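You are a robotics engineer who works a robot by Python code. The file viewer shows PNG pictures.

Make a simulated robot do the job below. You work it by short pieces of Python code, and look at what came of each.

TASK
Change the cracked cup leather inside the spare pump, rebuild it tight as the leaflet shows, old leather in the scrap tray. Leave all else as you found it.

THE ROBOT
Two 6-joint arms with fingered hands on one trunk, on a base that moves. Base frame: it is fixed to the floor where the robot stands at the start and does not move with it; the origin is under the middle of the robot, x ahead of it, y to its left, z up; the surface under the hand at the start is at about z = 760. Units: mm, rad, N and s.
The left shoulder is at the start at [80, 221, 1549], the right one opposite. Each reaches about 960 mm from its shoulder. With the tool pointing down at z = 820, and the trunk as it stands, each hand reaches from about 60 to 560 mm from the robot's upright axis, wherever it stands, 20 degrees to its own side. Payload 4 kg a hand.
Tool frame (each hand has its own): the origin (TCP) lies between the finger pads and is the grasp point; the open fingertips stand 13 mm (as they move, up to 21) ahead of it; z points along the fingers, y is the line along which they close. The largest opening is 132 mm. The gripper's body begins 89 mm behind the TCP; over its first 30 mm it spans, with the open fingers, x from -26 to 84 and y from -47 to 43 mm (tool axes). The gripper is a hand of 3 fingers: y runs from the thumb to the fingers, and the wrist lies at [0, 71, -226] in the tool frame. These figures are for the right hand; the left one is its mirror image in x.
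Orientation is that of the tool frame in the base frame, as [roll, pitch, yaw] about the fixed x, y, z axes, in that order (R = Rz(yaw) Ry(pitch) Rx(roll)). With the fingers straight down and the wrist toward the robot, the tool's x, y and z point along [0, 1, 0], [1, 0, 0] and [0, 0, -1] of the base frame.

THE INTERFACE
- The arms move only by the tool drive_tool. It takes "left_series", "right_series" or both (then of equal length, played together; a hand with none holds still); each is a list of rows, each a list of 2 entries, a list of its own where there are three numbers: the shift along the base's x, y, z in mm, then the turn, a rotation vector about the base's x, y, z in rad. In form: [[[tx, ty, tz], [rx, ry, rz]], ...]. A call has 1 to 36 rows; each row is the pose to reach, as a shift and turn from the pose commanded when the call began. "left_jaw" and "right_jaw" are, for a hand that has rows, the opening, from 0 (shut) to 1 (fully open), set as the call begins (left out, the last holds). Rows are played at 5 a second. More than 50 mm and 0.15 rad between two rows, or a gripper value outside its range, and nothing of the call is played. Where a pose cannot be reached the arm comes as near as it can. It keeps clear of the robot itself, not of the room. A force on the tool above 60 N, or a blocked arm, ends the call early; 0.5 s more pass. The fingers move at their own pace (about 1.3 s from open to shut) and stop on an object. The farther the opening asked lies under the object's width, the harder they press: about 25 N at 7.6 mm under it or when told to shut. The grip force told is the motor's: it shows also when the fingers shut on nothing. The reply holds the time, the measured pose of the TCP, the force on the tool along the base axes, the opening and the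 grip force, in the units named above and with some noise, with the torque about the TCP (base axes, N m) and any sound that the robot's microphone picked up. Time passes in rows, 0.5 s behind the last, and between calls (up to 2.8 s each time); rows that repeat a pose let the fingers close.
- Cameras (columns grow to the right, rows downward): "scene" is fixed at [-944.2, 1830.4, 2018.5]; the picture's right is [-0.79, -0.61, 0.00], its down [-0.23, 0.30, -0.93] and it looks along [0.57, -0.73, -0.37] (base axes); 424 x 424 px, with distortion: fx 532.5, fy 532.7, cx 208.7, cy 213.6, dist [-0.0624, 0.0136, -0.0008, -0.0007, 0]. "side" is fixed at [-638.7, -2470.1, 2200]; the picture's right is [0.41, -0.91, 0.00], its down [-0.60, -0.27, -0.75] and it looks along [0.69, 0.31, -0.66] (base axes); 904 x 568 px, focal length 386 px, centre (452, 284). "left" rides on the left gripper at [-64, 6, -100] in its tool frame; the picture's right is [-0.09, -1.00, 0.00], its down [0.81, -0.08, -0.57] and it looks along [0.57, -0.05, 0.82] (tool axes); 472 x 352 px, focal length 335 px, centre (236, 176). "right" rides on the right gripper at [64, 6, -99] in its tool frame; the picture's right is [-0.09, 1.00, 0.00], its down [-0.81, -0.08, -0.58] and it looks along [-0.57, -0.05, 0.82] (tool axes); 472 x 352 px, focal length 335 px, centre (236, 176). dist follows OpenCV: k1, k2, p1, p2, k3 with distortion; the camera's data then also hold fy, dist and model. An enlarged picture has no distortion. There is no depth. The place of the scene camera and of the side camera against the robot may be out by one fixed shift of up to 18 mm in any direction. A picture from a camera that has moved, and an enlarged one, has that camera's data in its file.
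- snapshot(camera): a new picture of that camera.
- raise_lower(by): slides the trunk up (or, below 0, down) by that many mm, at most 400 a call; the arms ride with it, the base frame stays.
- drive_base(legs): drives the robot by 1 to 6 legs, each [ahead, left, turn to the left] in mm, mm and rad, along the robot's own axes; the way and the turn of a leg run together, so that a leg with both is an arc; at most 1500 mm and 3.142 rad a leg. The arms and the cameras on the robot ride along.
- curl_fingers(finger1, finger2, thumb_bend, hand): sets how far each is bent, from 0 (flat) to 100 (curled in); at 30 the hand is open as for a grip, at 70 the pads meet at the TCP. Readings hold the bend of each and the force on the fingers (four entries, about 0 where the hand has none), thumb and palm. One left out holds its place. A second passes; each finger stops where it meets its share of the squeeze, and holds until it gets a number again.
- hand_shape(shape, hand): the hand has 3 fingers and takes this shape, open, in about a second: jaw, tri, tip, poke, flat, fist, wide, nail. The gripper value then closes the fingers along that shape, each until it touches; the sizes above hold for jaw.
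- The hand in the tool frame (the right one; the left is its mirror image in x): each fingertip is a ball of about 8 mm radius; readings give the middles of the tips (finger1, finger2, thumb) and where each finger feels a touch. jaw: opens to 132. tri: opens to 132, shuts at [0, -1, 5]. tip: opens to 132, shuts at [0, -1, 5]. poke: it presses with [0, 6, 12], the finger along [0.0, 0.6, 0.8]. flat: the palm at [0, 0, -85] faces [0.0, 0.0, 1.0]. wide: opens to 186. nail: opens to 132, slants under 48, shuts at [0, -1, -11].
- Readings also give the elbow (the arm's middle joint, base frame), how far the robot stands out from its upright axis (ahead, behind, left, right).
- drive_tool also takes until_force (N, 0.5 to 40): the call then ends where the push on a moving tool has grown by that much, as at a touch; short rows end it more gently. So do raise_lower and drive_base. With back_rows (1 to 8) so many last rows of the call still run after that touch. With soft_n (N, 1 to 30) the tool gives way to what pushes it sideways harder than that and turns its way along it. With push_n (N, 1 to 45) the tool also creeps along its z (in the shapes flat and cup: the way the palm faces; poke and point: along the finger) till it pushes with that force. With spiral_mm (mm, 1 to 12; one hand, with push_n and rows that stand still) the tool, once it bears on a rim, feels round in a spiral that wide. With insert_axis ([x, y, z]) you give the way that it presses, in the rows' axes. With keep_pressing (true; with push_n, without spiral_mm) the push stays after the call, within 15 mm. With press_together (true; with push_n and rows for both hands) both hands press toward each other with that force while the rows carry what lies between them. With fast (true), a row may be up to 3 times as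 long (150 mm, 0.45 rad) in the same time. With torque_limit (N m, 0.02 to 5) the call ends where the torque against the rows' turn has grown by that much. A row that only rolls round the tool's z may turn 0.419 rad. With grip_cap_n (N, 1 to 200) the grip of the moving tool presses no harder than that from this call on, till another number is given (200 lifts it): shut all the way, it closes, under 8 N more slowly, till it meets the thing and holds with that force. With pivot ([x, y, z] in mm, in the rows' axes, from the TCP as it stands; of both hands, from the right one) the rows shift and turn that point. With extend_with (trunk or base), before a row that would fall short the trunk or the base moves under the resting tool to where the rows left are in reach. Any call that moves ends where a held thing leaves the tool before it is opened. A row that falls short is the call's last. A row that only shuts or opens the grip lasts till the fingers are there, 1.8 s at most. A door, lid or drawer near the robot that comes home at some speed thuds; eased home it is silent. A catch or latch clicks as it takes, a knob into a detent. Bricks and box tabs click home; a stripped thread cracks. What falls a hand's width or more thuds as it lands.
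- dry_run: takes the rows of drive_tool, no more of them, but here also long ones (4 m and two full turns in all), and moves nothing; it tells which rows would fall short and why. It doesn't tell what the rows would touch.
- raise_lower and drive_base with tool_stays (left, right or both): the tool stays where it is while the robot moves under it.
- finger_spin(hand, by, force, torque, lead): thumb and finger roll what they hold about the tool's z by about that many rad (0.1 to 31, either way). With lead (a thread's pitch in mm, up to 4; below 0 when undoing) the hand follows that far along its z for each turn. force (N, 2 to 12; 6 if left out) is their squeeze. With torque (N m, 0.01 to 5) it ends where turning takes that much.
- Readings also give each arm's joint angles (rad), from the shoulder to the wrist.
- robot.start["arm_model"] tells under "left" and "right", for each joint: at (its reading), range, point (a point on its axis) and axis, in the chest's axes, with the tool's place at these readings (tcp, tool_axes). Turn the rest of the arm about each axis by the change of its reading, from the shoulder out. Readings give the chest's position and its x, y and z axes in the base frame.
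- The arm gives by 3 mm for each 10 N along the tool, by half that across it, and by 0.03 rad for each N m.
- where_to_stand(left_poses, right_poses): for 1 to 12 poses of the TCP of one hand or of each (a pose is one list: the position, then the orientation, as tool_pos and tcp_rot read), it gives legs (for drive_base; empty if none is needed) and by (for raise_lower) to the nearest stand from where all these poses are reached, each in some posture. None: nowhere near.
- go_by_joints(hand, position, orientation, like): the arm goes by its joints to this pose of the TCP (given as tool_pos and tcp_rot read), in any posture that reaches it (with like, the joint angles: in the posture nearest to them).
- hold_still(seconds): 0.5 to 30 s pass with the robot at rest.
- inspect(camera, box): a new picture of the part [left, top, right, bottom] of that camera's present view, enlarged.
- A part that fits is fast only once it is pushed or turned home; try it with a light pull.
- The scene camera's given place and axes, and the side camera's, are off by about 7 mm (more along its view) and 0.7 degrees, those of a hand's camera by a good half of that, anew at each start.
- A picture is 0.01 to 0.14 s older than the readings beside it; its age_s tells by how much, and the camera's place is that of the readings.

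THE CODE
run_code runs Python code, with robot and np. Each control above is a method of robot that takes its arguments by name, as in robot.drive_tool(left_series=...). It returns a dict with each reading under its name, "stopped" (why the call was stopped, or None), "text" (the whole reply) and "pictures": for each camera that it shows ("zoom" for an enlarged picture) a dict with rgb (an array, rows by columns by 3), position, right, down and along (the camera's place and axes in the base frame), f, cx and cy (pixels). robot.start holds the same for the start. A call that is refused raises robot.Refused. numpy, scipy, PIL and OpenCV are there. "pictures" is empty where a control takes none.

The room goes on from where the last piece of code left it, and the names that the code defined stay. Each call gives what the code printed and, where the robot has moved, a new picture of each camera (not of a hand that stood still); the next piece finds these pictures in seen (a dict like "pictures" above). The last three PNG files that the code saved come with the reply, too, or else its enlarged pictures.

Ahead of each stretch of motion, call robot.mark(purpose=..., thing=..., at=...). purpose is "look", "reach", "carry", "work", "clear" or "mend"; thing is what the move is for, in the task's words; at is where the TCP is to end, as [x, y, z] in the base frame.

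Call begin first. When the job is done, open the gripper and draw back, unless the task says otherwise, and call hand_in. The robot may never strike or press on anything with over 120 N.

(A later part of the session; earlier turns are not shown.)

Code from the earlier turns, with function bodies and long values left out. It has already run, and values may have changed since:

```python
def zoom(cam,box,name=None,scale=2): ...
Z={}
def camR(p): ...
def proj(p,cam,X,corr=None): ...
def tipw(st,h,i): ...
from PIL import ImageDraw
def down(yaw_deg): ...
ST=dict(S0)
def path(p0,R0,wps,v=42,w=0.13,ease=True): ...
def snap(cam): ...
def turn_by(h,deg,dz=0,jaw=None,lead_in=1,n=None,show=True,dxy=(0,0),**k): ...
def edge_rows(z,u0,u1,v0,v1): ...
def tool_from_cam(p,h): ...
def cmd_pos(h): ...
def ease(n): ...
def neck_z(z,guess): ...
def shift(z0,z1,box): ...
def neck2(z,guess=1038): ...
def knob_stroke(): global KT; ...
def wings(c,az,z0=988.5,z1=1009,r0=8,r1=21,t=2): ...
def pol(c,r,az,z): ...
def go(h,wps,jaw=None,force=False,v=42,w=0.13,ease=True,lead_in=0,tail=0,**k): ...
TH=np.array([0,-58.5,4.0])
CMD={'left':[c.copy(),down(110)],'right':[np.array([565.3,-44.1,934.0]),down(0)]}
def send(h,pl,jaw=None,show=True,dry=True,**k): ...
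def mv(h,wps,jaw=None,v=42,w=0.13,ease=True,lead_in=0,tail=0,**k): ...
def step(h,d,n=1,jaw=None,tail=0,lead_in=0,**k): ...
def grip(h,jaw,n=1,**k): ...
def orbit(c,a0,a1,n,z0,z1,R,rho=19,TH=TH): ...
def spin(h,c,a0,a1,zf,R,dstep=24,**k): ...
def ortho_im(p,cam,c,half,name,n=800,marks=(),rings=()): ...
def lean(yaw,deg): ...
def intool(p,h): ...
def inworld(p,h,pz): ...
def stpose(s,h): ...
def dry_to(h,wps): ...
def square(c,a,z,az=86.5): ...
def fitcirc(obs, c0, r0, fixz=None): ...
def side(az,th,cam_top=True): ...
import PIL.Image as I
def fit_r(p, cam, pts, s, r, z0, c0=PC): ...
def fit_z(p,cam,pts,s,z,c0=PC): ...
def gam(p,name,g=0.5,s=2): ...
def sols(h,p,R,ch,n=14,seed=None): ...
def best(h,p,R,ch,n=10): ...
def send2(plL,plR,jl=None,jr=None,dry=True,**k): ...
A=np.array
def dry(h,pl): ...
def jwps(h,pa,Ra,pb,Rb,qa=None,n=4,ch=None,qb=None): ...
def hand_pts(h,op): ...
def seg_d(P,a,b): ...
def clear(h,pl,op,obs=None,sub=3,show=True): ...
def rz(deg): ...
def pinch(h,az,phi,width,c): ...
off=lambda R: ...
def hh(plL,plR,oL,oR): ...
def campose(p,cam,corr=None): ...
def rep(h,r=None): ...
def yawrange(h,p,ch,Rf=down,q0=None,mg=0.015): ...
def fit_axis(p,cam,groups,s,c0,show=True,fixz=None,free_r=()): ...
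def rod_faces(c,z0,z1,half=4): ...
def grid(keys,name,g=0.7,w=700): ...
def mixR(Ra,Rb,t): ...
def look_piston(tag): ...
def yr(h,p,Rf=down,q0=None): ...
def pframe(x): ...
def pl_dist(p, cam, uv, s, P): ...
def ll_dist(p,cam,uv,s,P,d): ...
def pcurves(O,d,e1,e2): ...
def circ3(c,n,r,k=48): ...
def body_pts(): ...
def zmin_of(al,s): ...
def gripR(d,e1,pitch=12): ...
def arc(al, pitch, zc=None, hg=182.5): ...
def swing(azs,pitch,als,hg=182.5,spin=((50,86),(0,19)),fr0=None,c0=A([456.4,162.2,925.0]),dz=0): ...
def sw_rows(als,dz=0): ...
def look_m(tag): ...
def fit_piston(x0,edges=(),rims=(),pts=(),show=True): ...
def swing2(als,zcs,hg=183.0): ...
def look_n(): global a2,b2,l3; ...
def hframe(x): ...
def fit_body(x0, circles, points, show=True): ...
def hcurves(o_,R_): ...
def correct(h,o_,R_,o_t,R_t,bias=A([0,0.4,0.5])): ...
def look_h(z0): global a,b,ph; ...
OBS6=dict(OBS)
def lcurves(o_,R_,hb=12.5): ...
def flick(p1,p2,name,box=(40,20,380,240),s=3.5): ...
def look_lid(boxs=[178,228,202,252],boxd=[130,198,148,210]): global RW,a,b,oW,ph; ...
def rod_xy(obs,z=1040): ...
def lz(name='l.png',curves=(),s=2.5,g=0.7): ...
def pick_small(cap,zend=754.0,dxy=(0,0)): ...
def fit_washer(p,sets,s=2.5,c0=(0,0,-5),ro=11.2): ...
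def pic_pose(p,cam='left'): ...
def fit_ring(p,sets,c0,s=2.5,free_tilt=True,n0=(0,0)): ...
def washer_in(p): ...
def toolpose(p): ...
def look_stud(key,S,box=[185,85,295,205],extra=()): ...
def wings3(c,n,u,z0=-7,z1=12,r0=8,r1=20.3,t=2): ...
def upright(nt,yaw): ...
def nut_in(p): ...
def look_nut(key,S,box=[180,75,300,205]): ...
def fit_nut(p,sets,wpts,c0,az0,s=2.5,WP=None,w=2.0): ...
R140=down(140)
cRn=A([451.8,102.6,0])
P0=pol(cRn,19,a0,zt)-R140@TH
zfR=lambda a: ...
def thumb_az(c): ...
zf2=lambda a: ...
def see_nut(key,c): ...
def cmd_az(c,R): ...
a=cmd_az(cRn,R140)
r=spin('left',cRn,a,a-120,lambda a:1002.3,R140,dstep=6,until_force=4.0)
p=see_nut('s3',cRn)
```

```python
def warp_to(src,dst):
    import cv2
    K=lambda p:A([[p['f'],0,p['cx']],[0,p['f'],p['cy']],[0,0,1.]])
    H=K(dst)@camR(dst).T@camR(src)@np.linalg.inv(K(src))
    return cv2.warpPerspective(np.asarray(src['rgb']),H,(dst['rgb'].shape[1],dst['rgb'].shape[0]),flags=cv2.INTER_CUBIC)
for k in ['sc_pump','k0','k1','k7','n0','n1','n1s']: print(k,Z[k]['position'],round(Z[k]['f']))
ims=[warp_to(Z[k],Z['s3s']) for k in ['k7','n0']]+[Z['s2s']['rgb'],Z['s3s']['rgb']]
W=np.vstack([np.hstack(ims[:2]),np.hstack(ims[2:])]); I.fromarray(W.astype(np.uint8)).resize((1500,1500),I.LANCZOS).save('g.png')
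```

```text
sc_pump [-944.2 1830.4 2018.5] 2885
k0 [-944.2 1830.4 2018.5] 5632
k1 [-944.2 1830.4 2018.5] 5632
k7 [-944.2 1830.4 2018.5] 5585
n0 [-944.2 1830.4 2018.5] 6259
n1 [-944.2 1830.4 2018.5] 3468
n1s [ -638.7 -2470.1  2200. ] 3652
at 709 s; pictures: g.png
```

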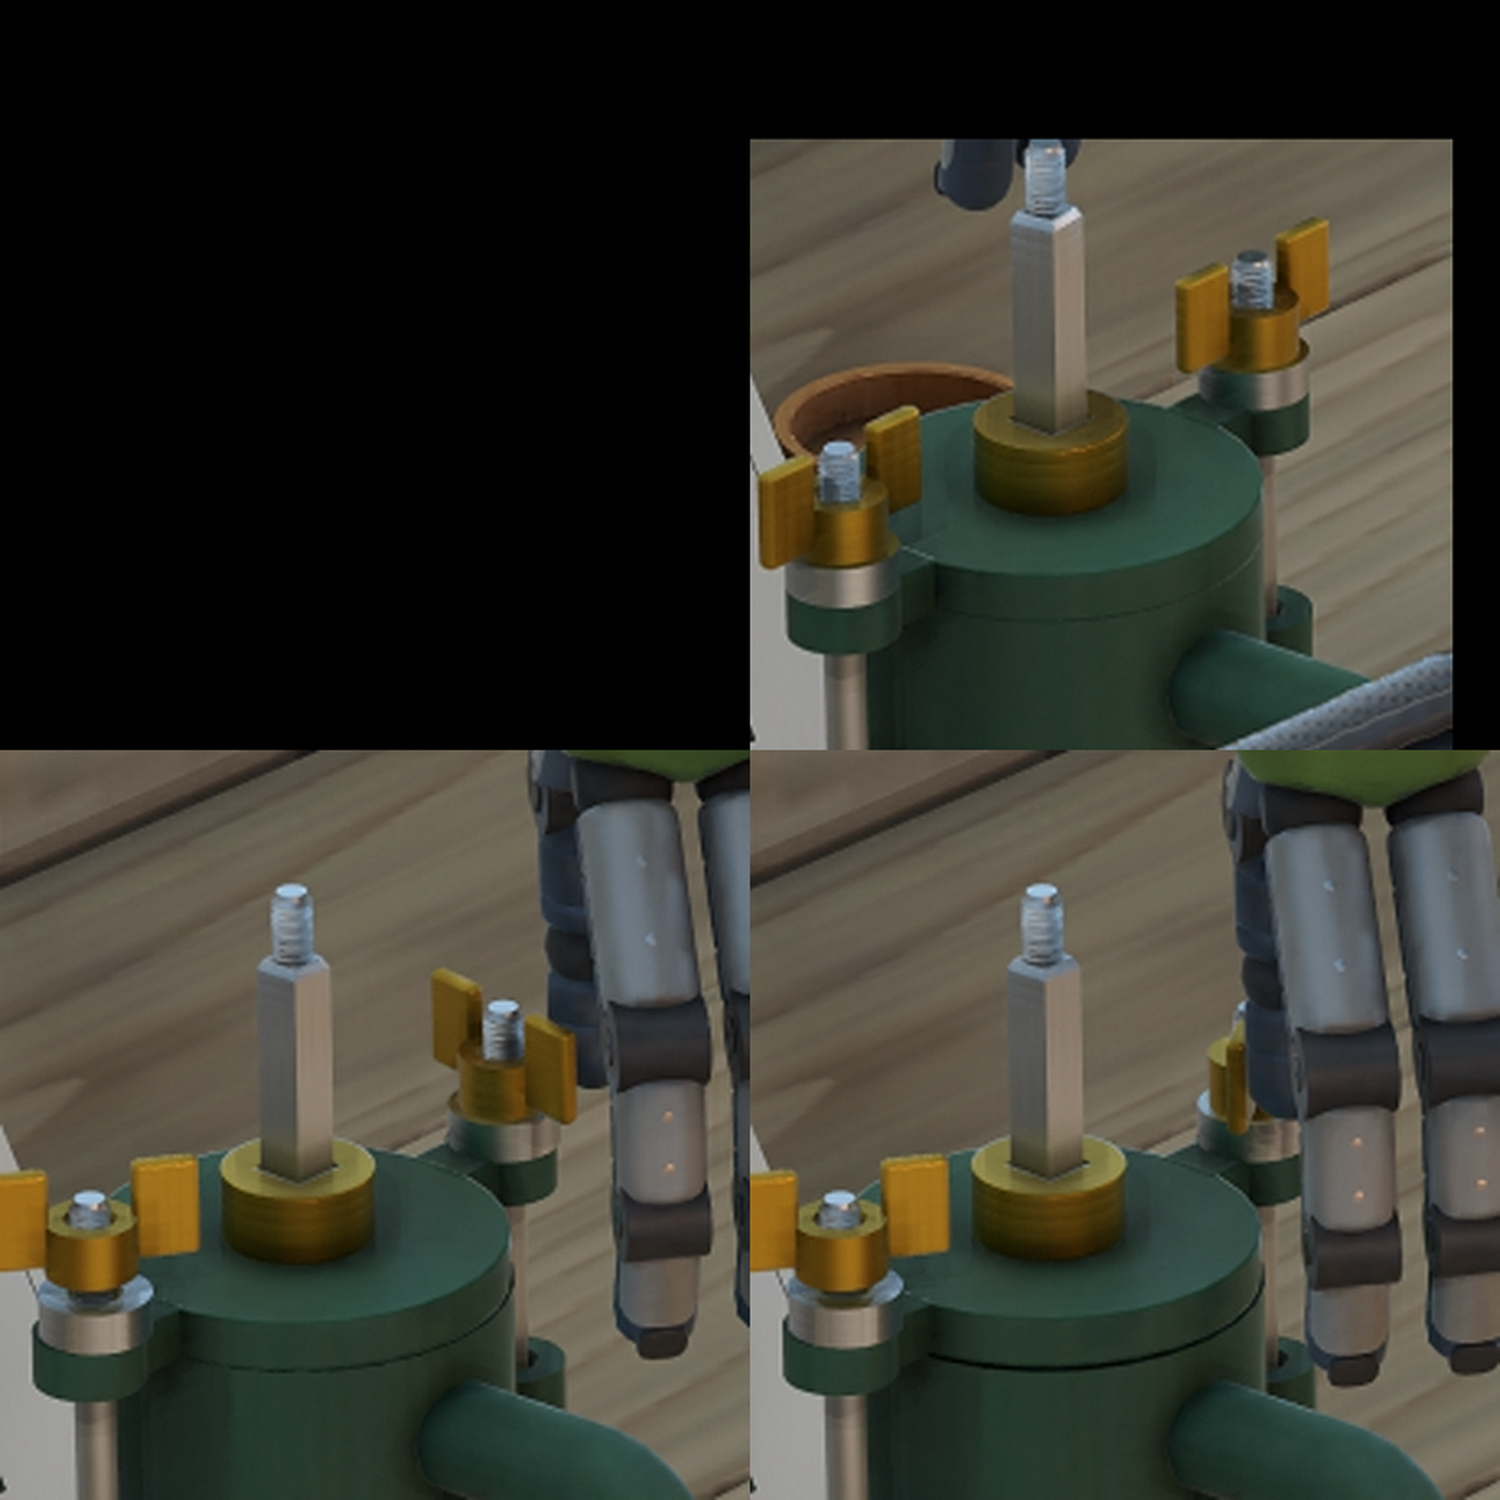

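```python
R110=down(110); cLn=A([458.8,218.2,0]); a0L=125; zt=1008.5
P0L=pol(cLn,19,a0L,zt)-R110@TH; print(P0L)
p0,R0=CMD['left']
wps=[(p0+A([-3,-2,14]),R0),(p0+A([-6,12,32]),down(136)),((400,225,1042),down(122)),((P0L[0]-6,P0L[1]-4,1037),R110),(P0L+A([0,0,14]),R110),(P0L,R110)]
pl=path(p0,R0,wps,v=28); print(len(pl),dry('left',pl))
OBS8=dict(OBS6)
for nm,c,az,z in(('L',cLn,50,1012),('R',cRn,118,1006.5)):
    for sg,s_ in((0,'a'),(180,'b')):
        OBS8['w'+nm+s_]=(pol(c,9,az+sg,z),pol(c,19,az+sg,z),2.5)
clear('left',pl,100,OBS8)
clear('left',orbit(cLn,a0L,a0L-360,15,zt,zt-6,R110),100,OBS6)
for a,b in pl: print(a,(a+b@TH))
```

```text
[ 427.89  288.74 1012.5 ]
9 ok
{'TL': (6.9, 8), 'TR': (8.2, 0), 'rod': (8.0, 4), 'spout': (48.6, 0), 'spout2': (48.6, 0), 'head': (37.0, 0), 'wLa': (6.6, 8), 'wLb': (10.3, 8), 'wRa': (-0.8, 0), 'wRb': (17.0, 0)} zmin 996.5
{'TL': (4.3, 8), 'TR': (80.4, 8), 'rod': (18.2, 8), 'spout': (54.4, 10), 'spout2': (81.5, 11), 'head': (27.3, 8)} zmin 990.5
[ 389.57  150.72 1012.83] [ 434.39  113.11 1008.83]
[ 386.    155.66 1031.88] [ 429.42  116.45 1027.88]
[ 387.16  180.32 1040.26] [ 426.15  136.72 1036.26]
[ 394.47  206.95 1041.73] [ 428.85  159.62 1037.73]
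[ 402.42  233.45 1041.93] [ 432.05  183.   1037.93]
[ 410.2   259.97 1040.84] [ 435.7   207.32 1036.84]
[ 421.65  284.48 1037.1 ] [ 441.76  229.54 1033.1 ]
[ 427.89  288.74 1019.42] [ 447.9   233.76 1015.42]
[ 427.89  288.74 1012.5 ] [ 447.9   233.76 1008.5 ]
at 709 s; pictures: scene, side
```

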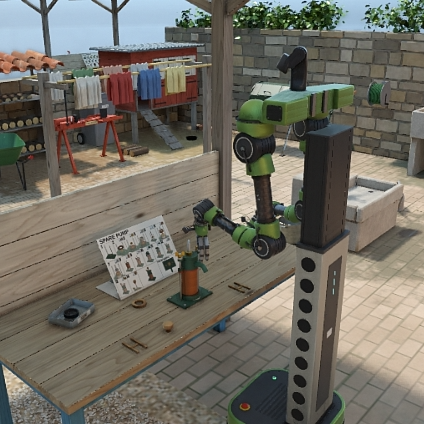

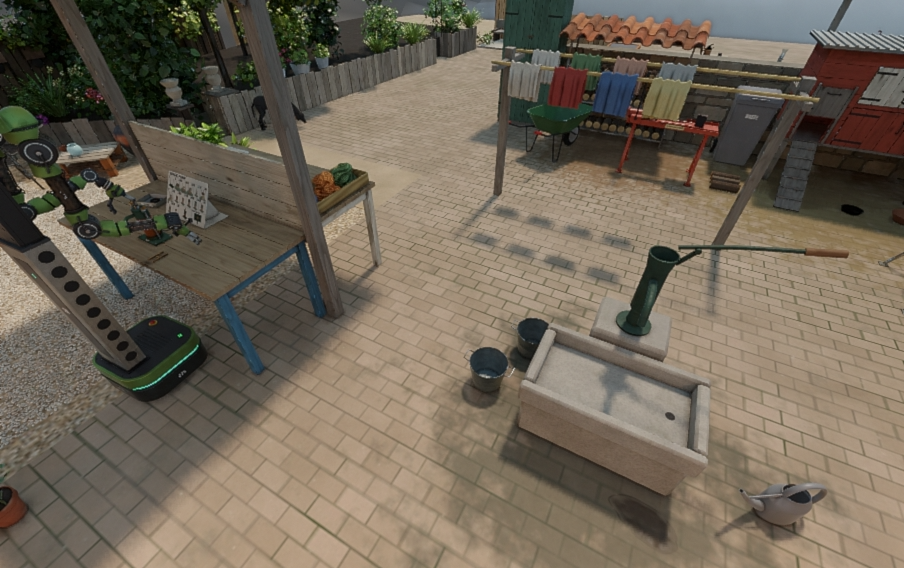

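```python
robot.mark(purpose='reach',thing='left wing nut',at=P0L.round().tolist())
wps=[(p0+A([-3,-2,14]),R0),(p0+A([-9,12,32]),down(136)),((392,225,1042),down(122)),((P0L[0]-7,P0L[1]-4,1037),R110),(P0L+A([0,0,14]),R110),(P0L,R110)]
r=mv('left',wps,v=26); print(thumb_az(cLn))
assert max(ST['left_finger forces'])<1 and np.linalg.norm(ST['left_contact_force'])<2.5
robot.mark(purpose='work',thing='left wing nut',at=P0L.round().tolist())
zfL=lambda a: 1008.5-max(0,(78-a))/360*1.4
r=spin('left',cLn,a0L,a0L-864,zfL,R110,until_force=7.0); print(r['stopped'],thumb_az(cLn),cmd_az(cLn,R110))
p=see_nut('t1',cLn)
```

```text
t=711.1 p=[ 427.7  288.3 1014.7] cmd=[ 427.89  288.74 1012.5 ] yaw=110.1 dR=[ 0.54 -0.05  0.09] F=[0.2, 0.5, -0.1] Fm=None T=[-0.02, 0.01, 0.02] w=99.3 ff=[0.0, 0.0, 0.0, 0.0, 0.1, 0.1]  
(np.float64(127.6), np.float64(18.0), np.float64(1010.3))
t=723.1 p=[ 458.6  268.1 1008.8] cmd=[ 456.76  266.99 1009.32] yaw=110.1 dR=[ 0.6  -0.21  0.15] F=[0.6, 2.2, -0.2] Fm=None T=[0.0, 0.01, 0.09] w=102.3 ff=[0.1, 0.0, 0.0, 0.0, 1.7, 0.0]  
None (np.float64(-17.5), np.float64(21.4), np.float64(1004.0)) -19.000000000000142
at 724 s; pictures: scene, left, side, l.png, s.png
```

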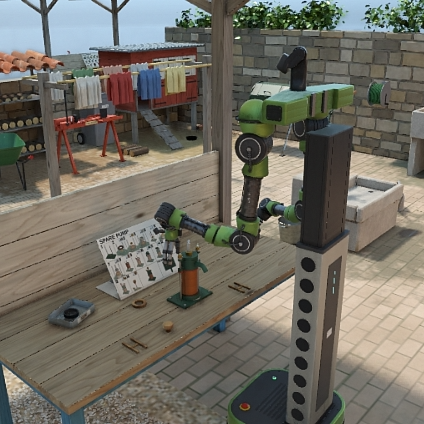

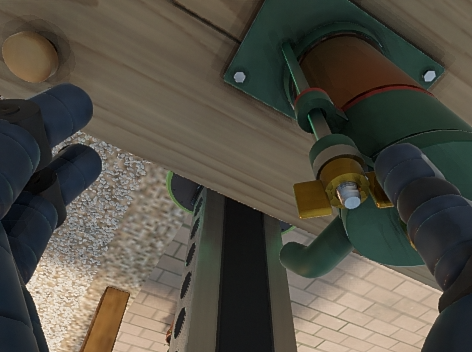

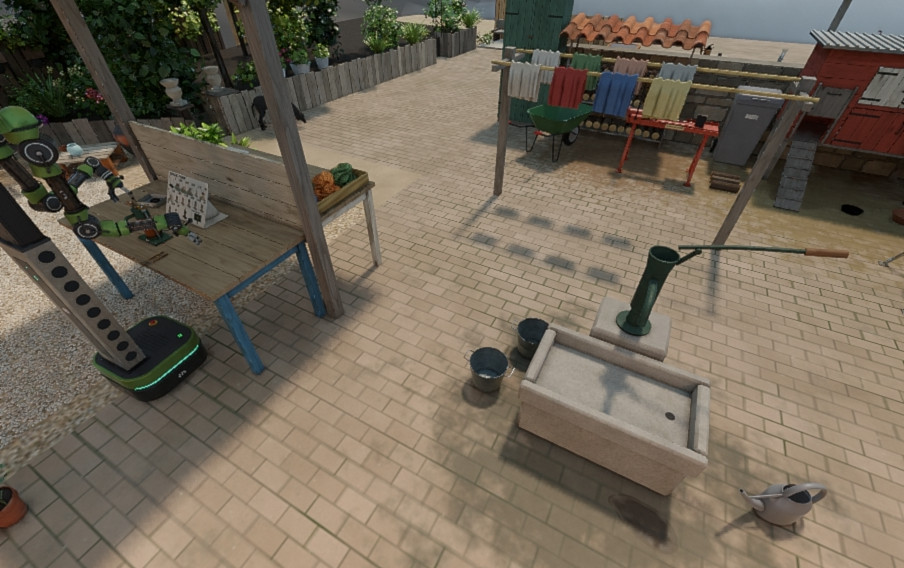

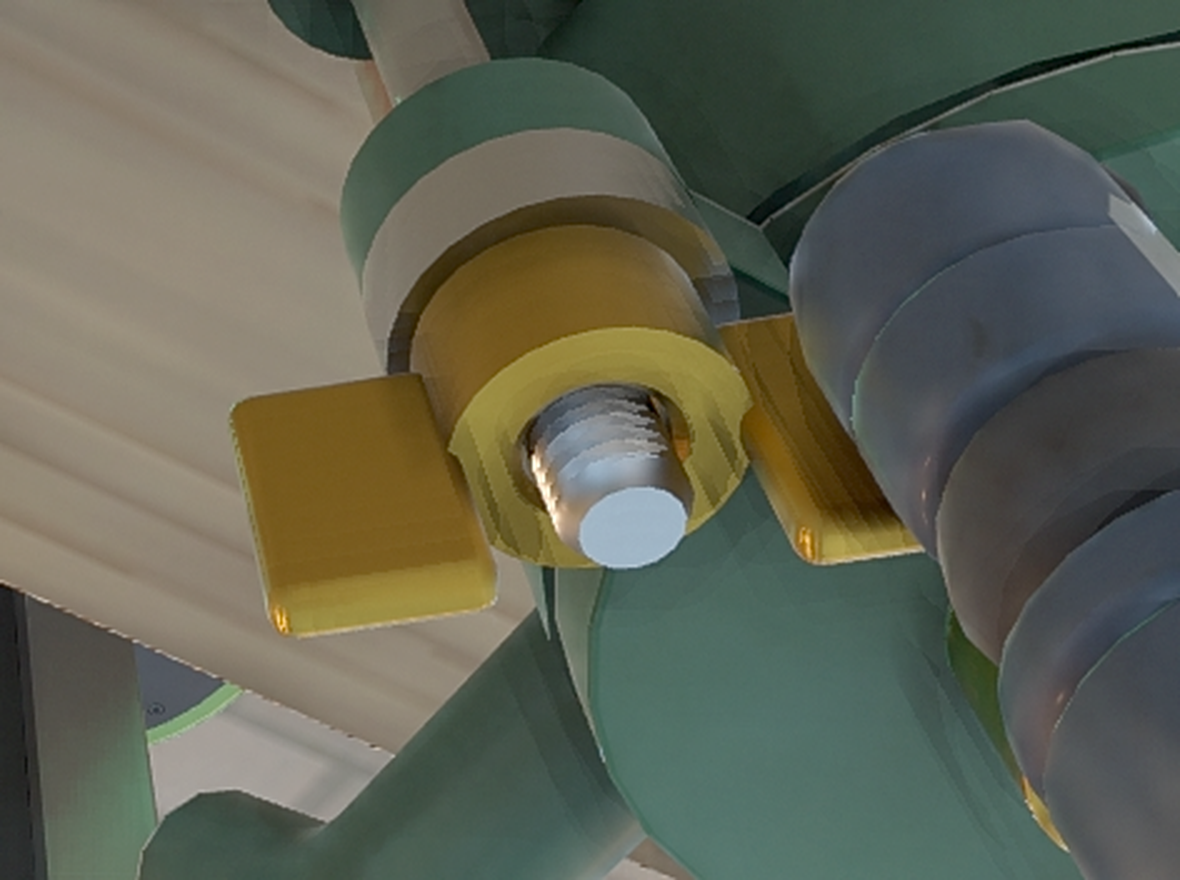

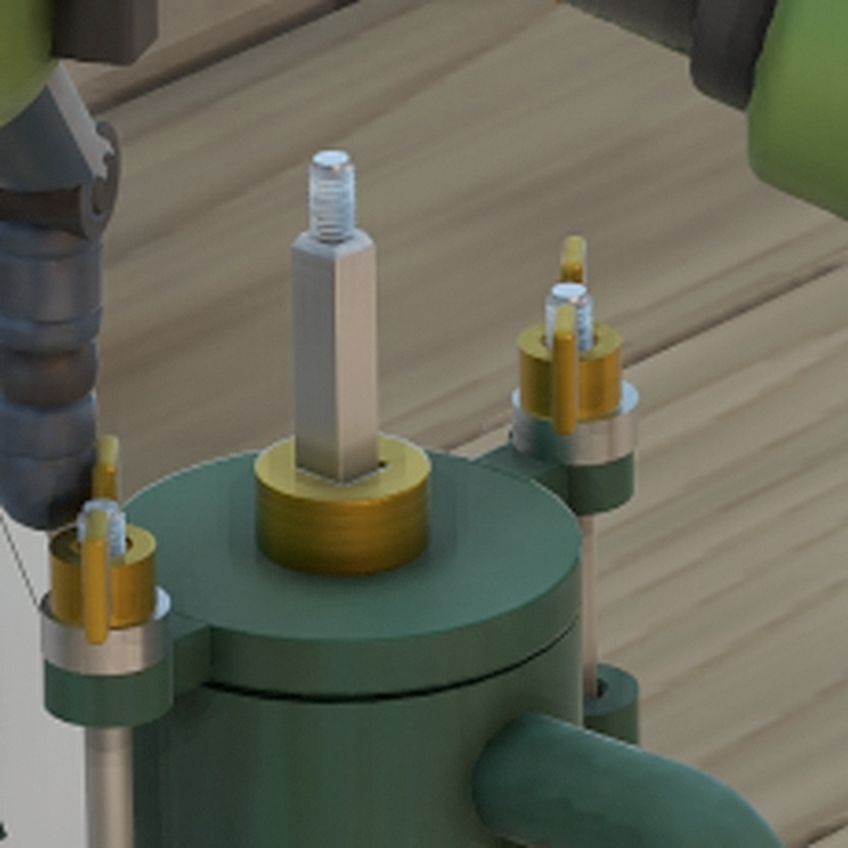

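```python
zfL2=lambda a: 1005.2-(-19-a)/720*3.0
r=spin('left',cLn,-19,-19-648,zfL2,R110,dstep=18,until_force=6.5); print(r['stopped'],thumb_az(cLn),cmd_az(cLn,R110)); rep('left')
p=see_nut('t2',cLn)
```

```text
t=735.8 p=[ 434.9  290.9 1005.4] cmd=[ 435.5   291.04 1005.88] yaw=109.2 dR=[ 0.48  0.11 -0.77] F=[0.0, -0.5, -0.6] Fm=None T=[0.02, 0.01, -0.03] w=99.9 ff=[0.0, 0.0, 0.0, 0.0, 0.5, 0.0] STOP stopped in row 36 (left hand): the force on the tool changed by as muc 
stopped in row 36 (left hand): the force on the tool changed by as much as was asked; the commanded pose now lies on the row's line, as far along as the tool got (np.float64(105.3), np.float64(18.8), np.float64(1001.2)) 100.43761269105514
{'bend': [40.0, 40.0, 40.0], 'finger forces': [0.0, 0.0, 0.0, 0.0, 0.5, 0.0], 'fingertips': [[-11.4, 58.6, 5.0], [12.7, 58.2, 4.7], [0.1, -57.8, 3.7]], 'touch': [None, None, [-5.2, -66.9, 4.4]], 'gripper_force': 0.0}
at 736 s; pictures: scene, left, side, l.png, s.png
```

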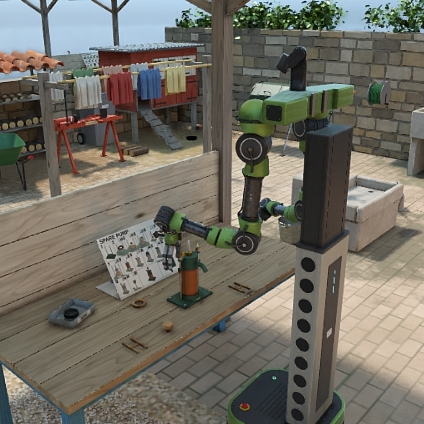

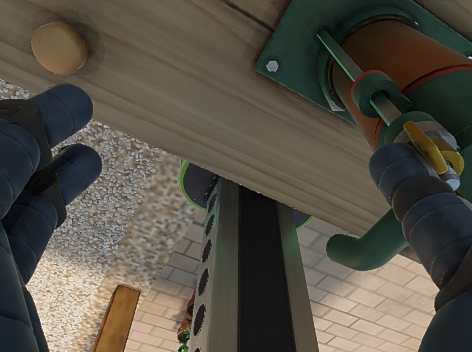

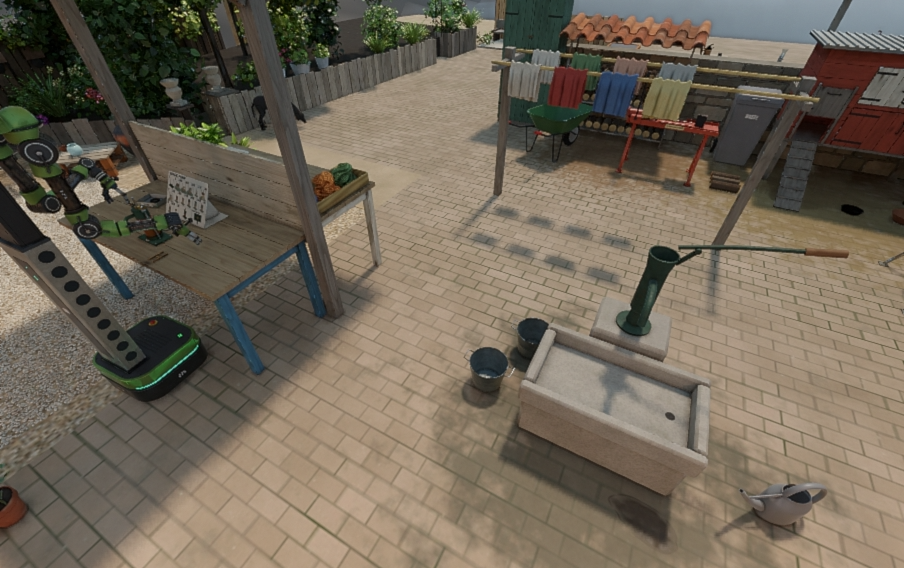

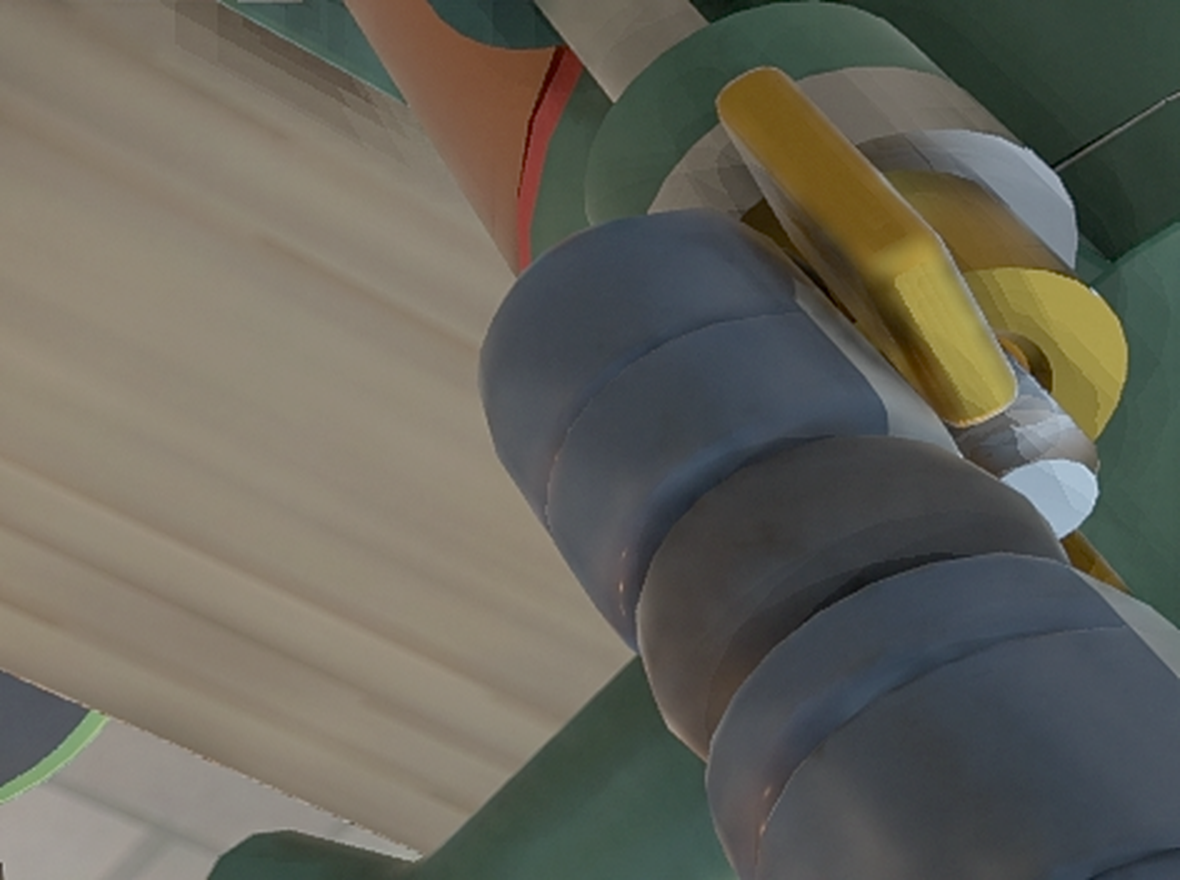

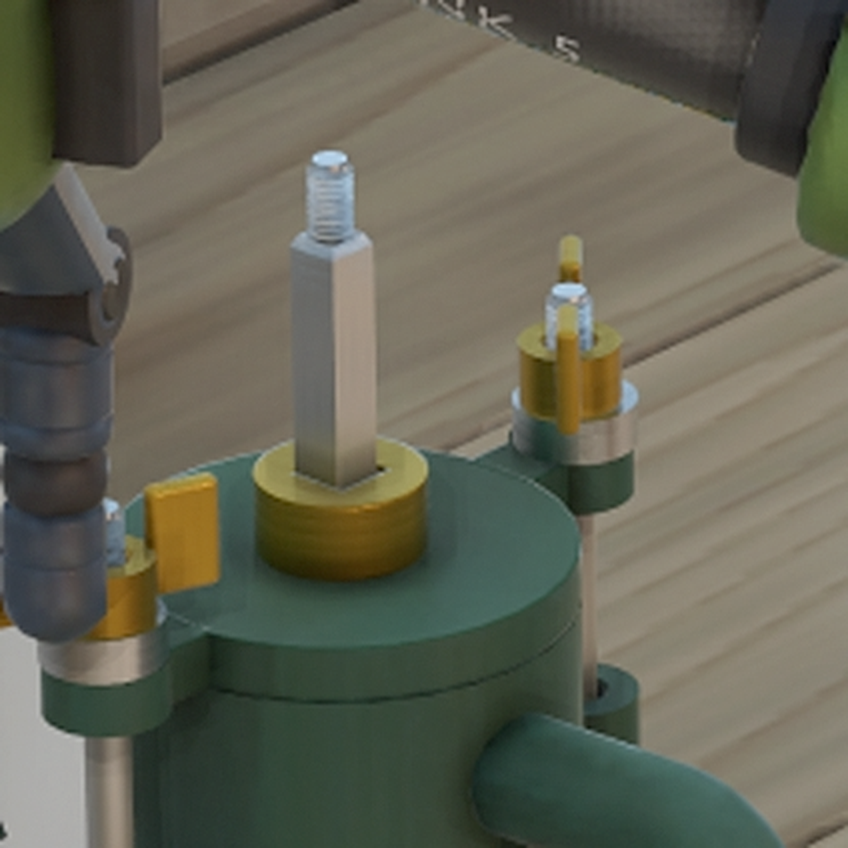

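```python
def cmp_now(key,ref='n0'):
    Z[key]=cur=zoom('scene',[176,240,206,270]); o=warp_to(Z[ref],cur); c=np.asarray(cur['rgb'])
    def crop(im,b,s=7): return np.asarray(I.fromarray(im.astype(np.uint8)).crop(b).resize(((b[2]-b[0])*s,(b[3]-b[1])*s),I.BICUBIC))
    bl=(10,165,110,330); br=(255,45,355,210)
    tiles=[crop(o,bl,4),crop(c,bl,4),crop(o,br,4),crop(c,br,4)]
    W=I.fromarray(np.clip((np.hstack(tiles)/255.)**0.75*255,0,255).astype(np.uint8)); d=ImageDraw.Draw(W)
    for y in range(0,W.height,40): 
        for x in range(0,W.width,100): d.line([x,y,x+6,y],fill=(0,255,255))
    W.save('g.png'); return o,c,cur
o,c,cur=cmp_now('u1'); print(cur['f'], np.linalg.norm(A(cur['position'])-A([455,160,990]))/cur['f'])
def prof(im,x0,x1,y0,y1): return im[y0:y1,x0:x1].astype(float).mean(1)
def vshift(a,b,x0,x1,y0,y1):
    from scipy.ndimage import shift as sh
    pa=np.gradient(np.log(prof(a,x0,x1,y0-8,y1+8)+10),axis=0); pb=np.gradient(np.log(prof(b,x0,x1,y0-8,y1+8)+10),axis=0)
    ds=np.arange(-6,6,0.05); sc=[np.sum(sh(pa,(d_,0),order=3)[8:-8]*pb[8:-8]) for d_ in ds]; return ds[int(np.argmax(sc))].round(2)
for nm,b in dict(earL=(30,80,290,312),washL=(40,75,265,282),studR=(298,308,55,72),rod=(170,182,-0+8,30),earR=(310,332,168,188),washR=(300,325,143,160),bush=(165,200,208,225)).items():
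    try: print(nm,vshift(o,c,*b))
    except Exception as e: print(nm,e)
```

```text
7514.6 0.3206457632197857
earL -0.85
washL -1.85
studR -6.0
rod 5.85
earR -2.45
washR 5.95
bush -0.65
at 736 s; pictures: g.png
```

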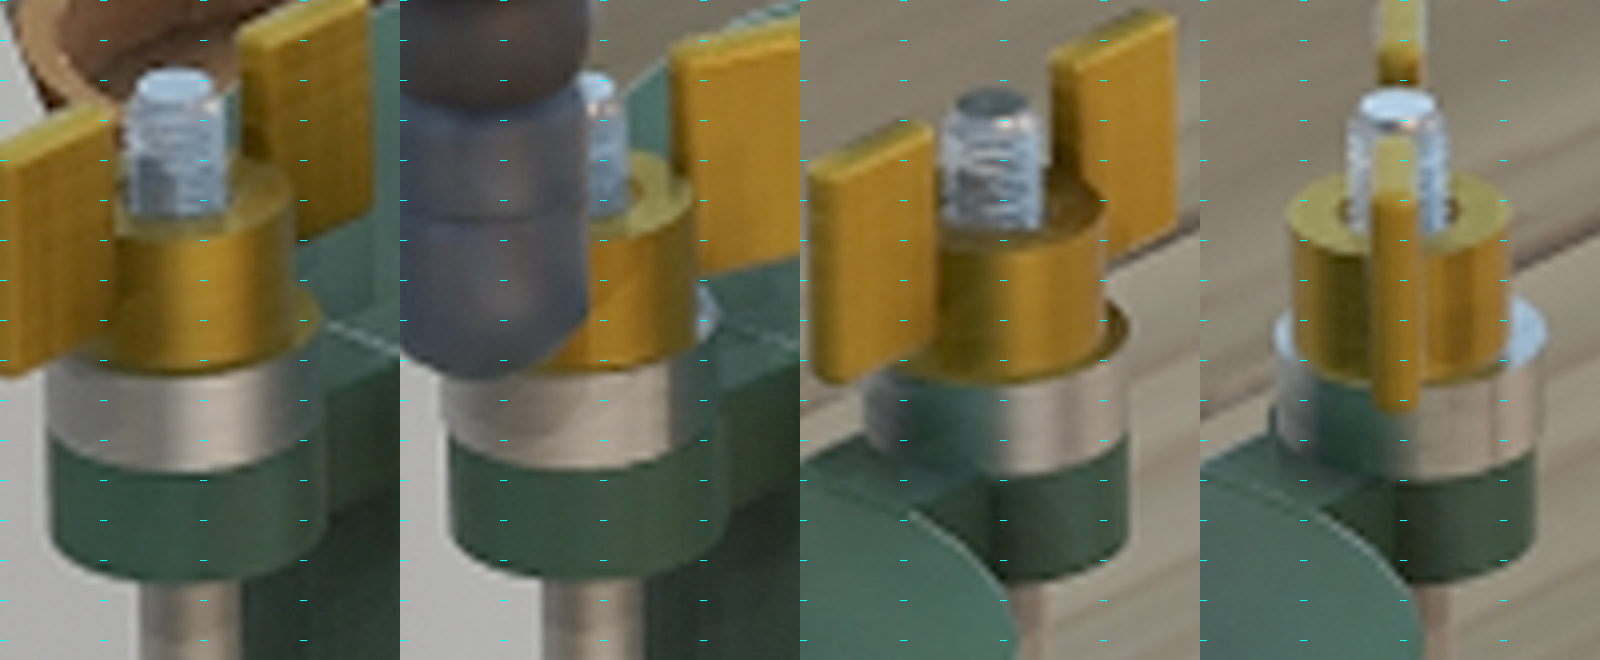

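```python
a=cmd_az(cLn,R110); CMD['left'][1]=R110 if False else CMD['left'][1]
r=spin('left',cLn,a,a-170,lambda a:1001.0,R110,dstep=6,until_force=10.0); print(r['stopped'],thumb_az(cLn),cmd_az(cLn,R110)); rep('left')
p=see_nut('t3',cLn)
```

```text
t=738.4 p=[ 448.   291.  1003.7] cmd=[ 449.29  290.   1005.  ] yaw=108.9 dR=[ 0.4   0.51 -1.12] F=[-4.7, 4.5, -1.2] Fm=None T=[0.11, 0.02, -0.16] w=100.6 ff=[0.1, 0.0, 0.0, 0.1, 7.2, 0.1] STOP stopped in row 11 (left hand): the force on the tool changed by as muc 
stopped in row 11 (left hand): the force on the tool changed by as much as was asked; the commanded pose now lies on the row's line, as far along as the tool got (np.float64(61.4), np.float64(18.1), np.float64(999.6)) 58.037835318473206
{'bend': [40.0, 40.0, 40.0], 'finger forces': [0.1, 0.0, 0.0, 0.1, 7.2, 0.1], 'fingertips': [[-11.4, 58.6, 5.0], [12.7, 58.2, 4.7], [0.0, -60.2, 3.5]], 'touch': [None, None, [0.3, -67.9, -3.9]], 'gripper_force': 0.1}
at 738 s; pictures: scene, left, side, l.png, s.png
```

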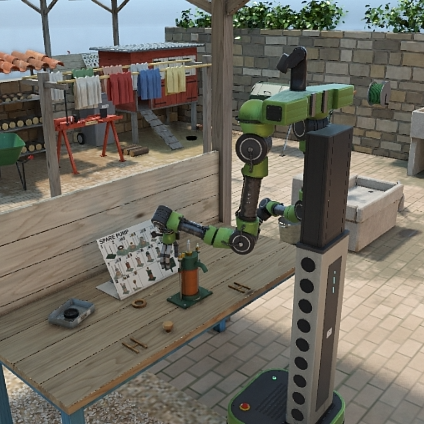

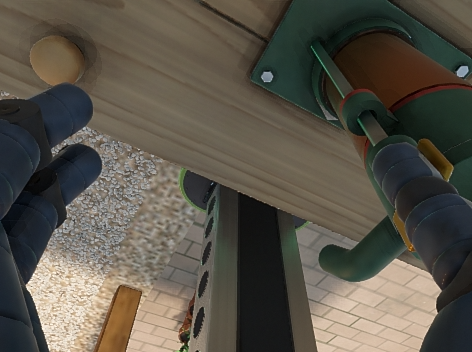

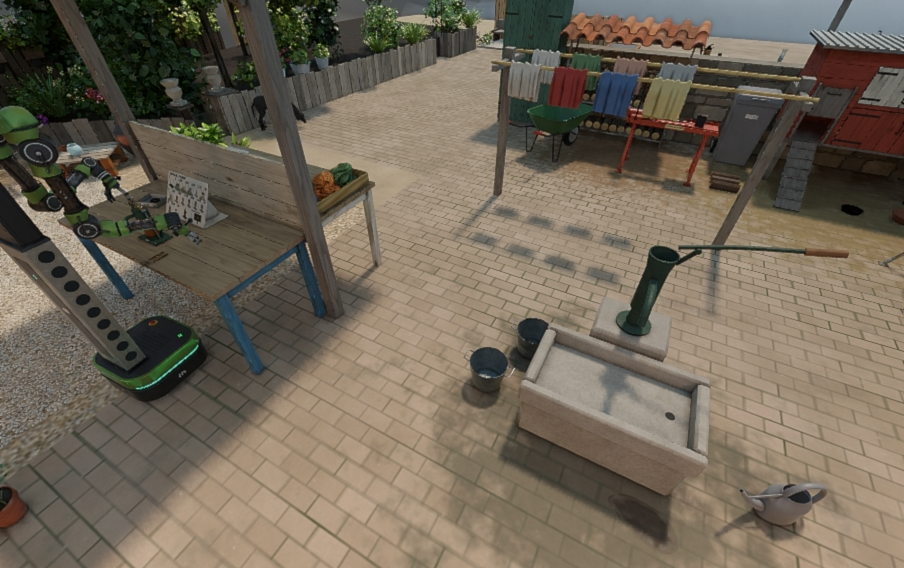

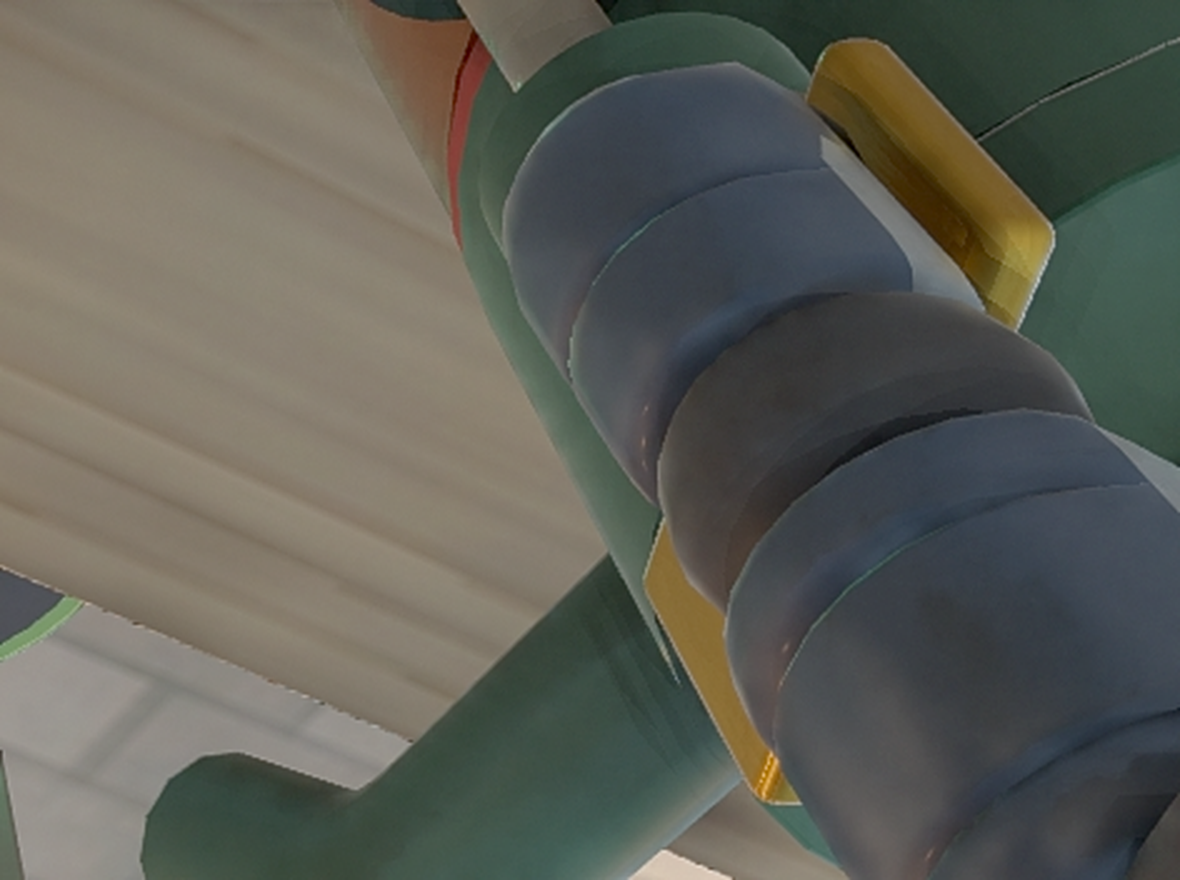

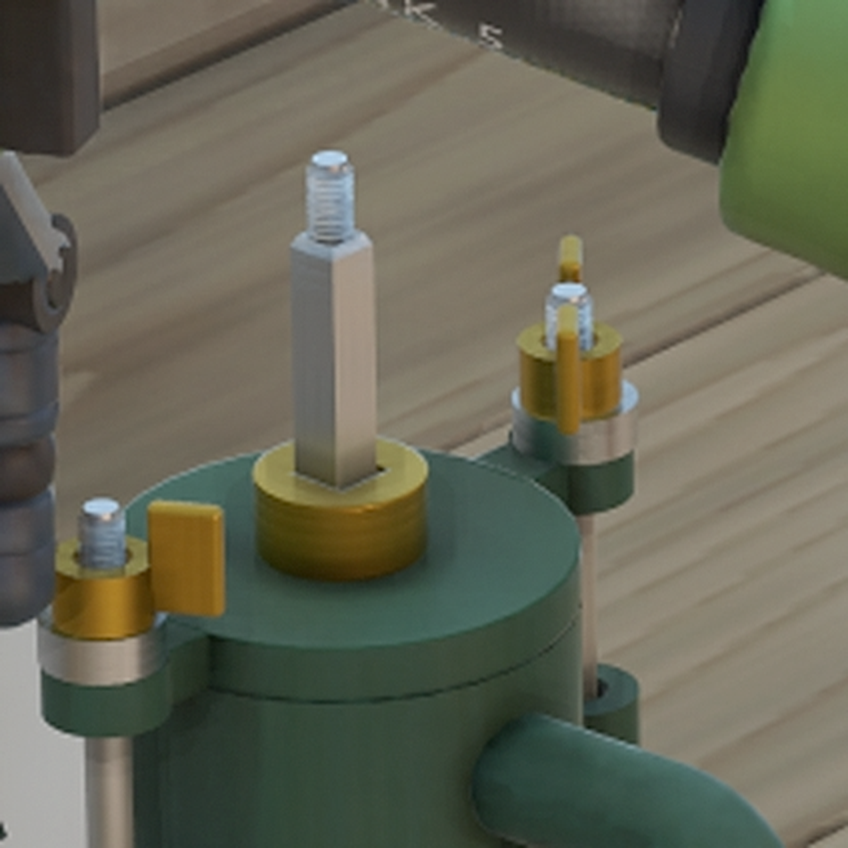

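```python
import cv2
def cmp_now(key,ref='n0'):
    Z[key]=cur=zoom('scene',[176,240,206,270]); o=warp_to(Z[ref],cur); c=np.asarray(cur['rgb'])
    # align on fixed things: the studs' lower parts and the background
    g=lambda im: cv2.GaussianBlur(np.log(im.astype(np.float32).mean(2)+10),(0,0),1.0)
    m=np.zeros(c.shape[:2],np.uint8); m[318:400,12:75]=1; m[200:260,352:395]=1; m[280:330,12:18]=1; m[225:280,296:345]=1
    Wm=np.eye(2,3,dtype=np.float32); cc,Wm=cv2.findTransformECC(g(c),g(o),Wm,cv2.MOTION_TRANSLATION,(3,100,1e-5),m,1); print('align',cc,Wm[:,2])
    o=cv2.warpAffine(o,Wm,c.shape[:2][::-1],flags=cv2.INTER_CUBIC|cv2.WARP_INVERSE_MAP)
    def crop(im,b,s=7): return np.asarray(I.fromarray(im.astype(np.uint8)).crop(b).resize(((b[2]-b[0])*s,(b[3]-b[1])*s),I.BICUBIC))
    bl=(15,170,95,325); br=(272,55,352,210)
    tiles=[crop(o,bl,5),crop(c,bl,5),crop(o,br,5),crop(c,br,5)]
    W=I.fromarray(np.clip((np.hstack(tiles)/255.)**0.75*255,0,255).astype(np.uint8)); d=ImageDraw.Draw(W)
    for y in range(0,W.height,25): 
        for x in range(0,W.width,100): d.line([x,y,x+6,y],fill=(0,255,255))
    W.save('g.png'); return o,c,cur
o,c,cur=cmp_now('u2')
def edge(im,x0,x1,y0,y1,ch):
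    pr=ch(im[y0:y1,x0:x1].astype(float)).mean(1); d=np.abs(np.gradient(pr)); k=int(np.argmax(d)); lo,hi=max(k-3,0),min(k+4,len(d)); return round(y0+(np.arange(lo,hi)*d[lo:hi]**2).sum()/(d[lo:hi]**2).sum(),2)
RB=lambda a:np.log(a[...,0]+5)-np.log(a[...,2]+5); RG=lambda a:np.log(a[...,0]+5)-np.log(a[...,1]+5); B=lambda a:np.log(a[...,2]+5)
for nm,b,ch in [('studL top',(49,57,176,190),B),('hubL/stud',(50,58,212,226),RB),('hubL bot',(52,64,250,266),RB),('washL bot',(52,64,274,290),RG),('earL bot',(50,62,302,318),RG),
                ('hubR bot',(314,320,134,148),RB),('washR bot',(312,322,158,172),RG),('earR bot',(311,316,184,198),RG),('bush bot',(170,190,212,228),RG)]:
    a_,b_=edge(o,*b,ch),edge(c,*b,ch); print(nm,a_,b_,'mm up',round((a_-b_)*0.3206/0.9,2))
```

```text
align 0.9891573107407602 [-0.2   0.02]
studL top 181.61 182.52 mm up -0.32
hubL/stud 219.38 220.39 mm up -0.36
hubL bot 258.21 257.71 mm up 0.18
washL bot 283.2 282.66 mm up 0.19
earL bot 310.11 309.88 mm up 0.08
hubR bot 138.89 140.19 mm up -0.46
washR bot 163.11 164.64 mm up -0.55
earR bot 189.6 190.18 mm up -0.21
bush bot 226.17 226.29 mm up -0.04
at 738 s; pictures: g.png
```

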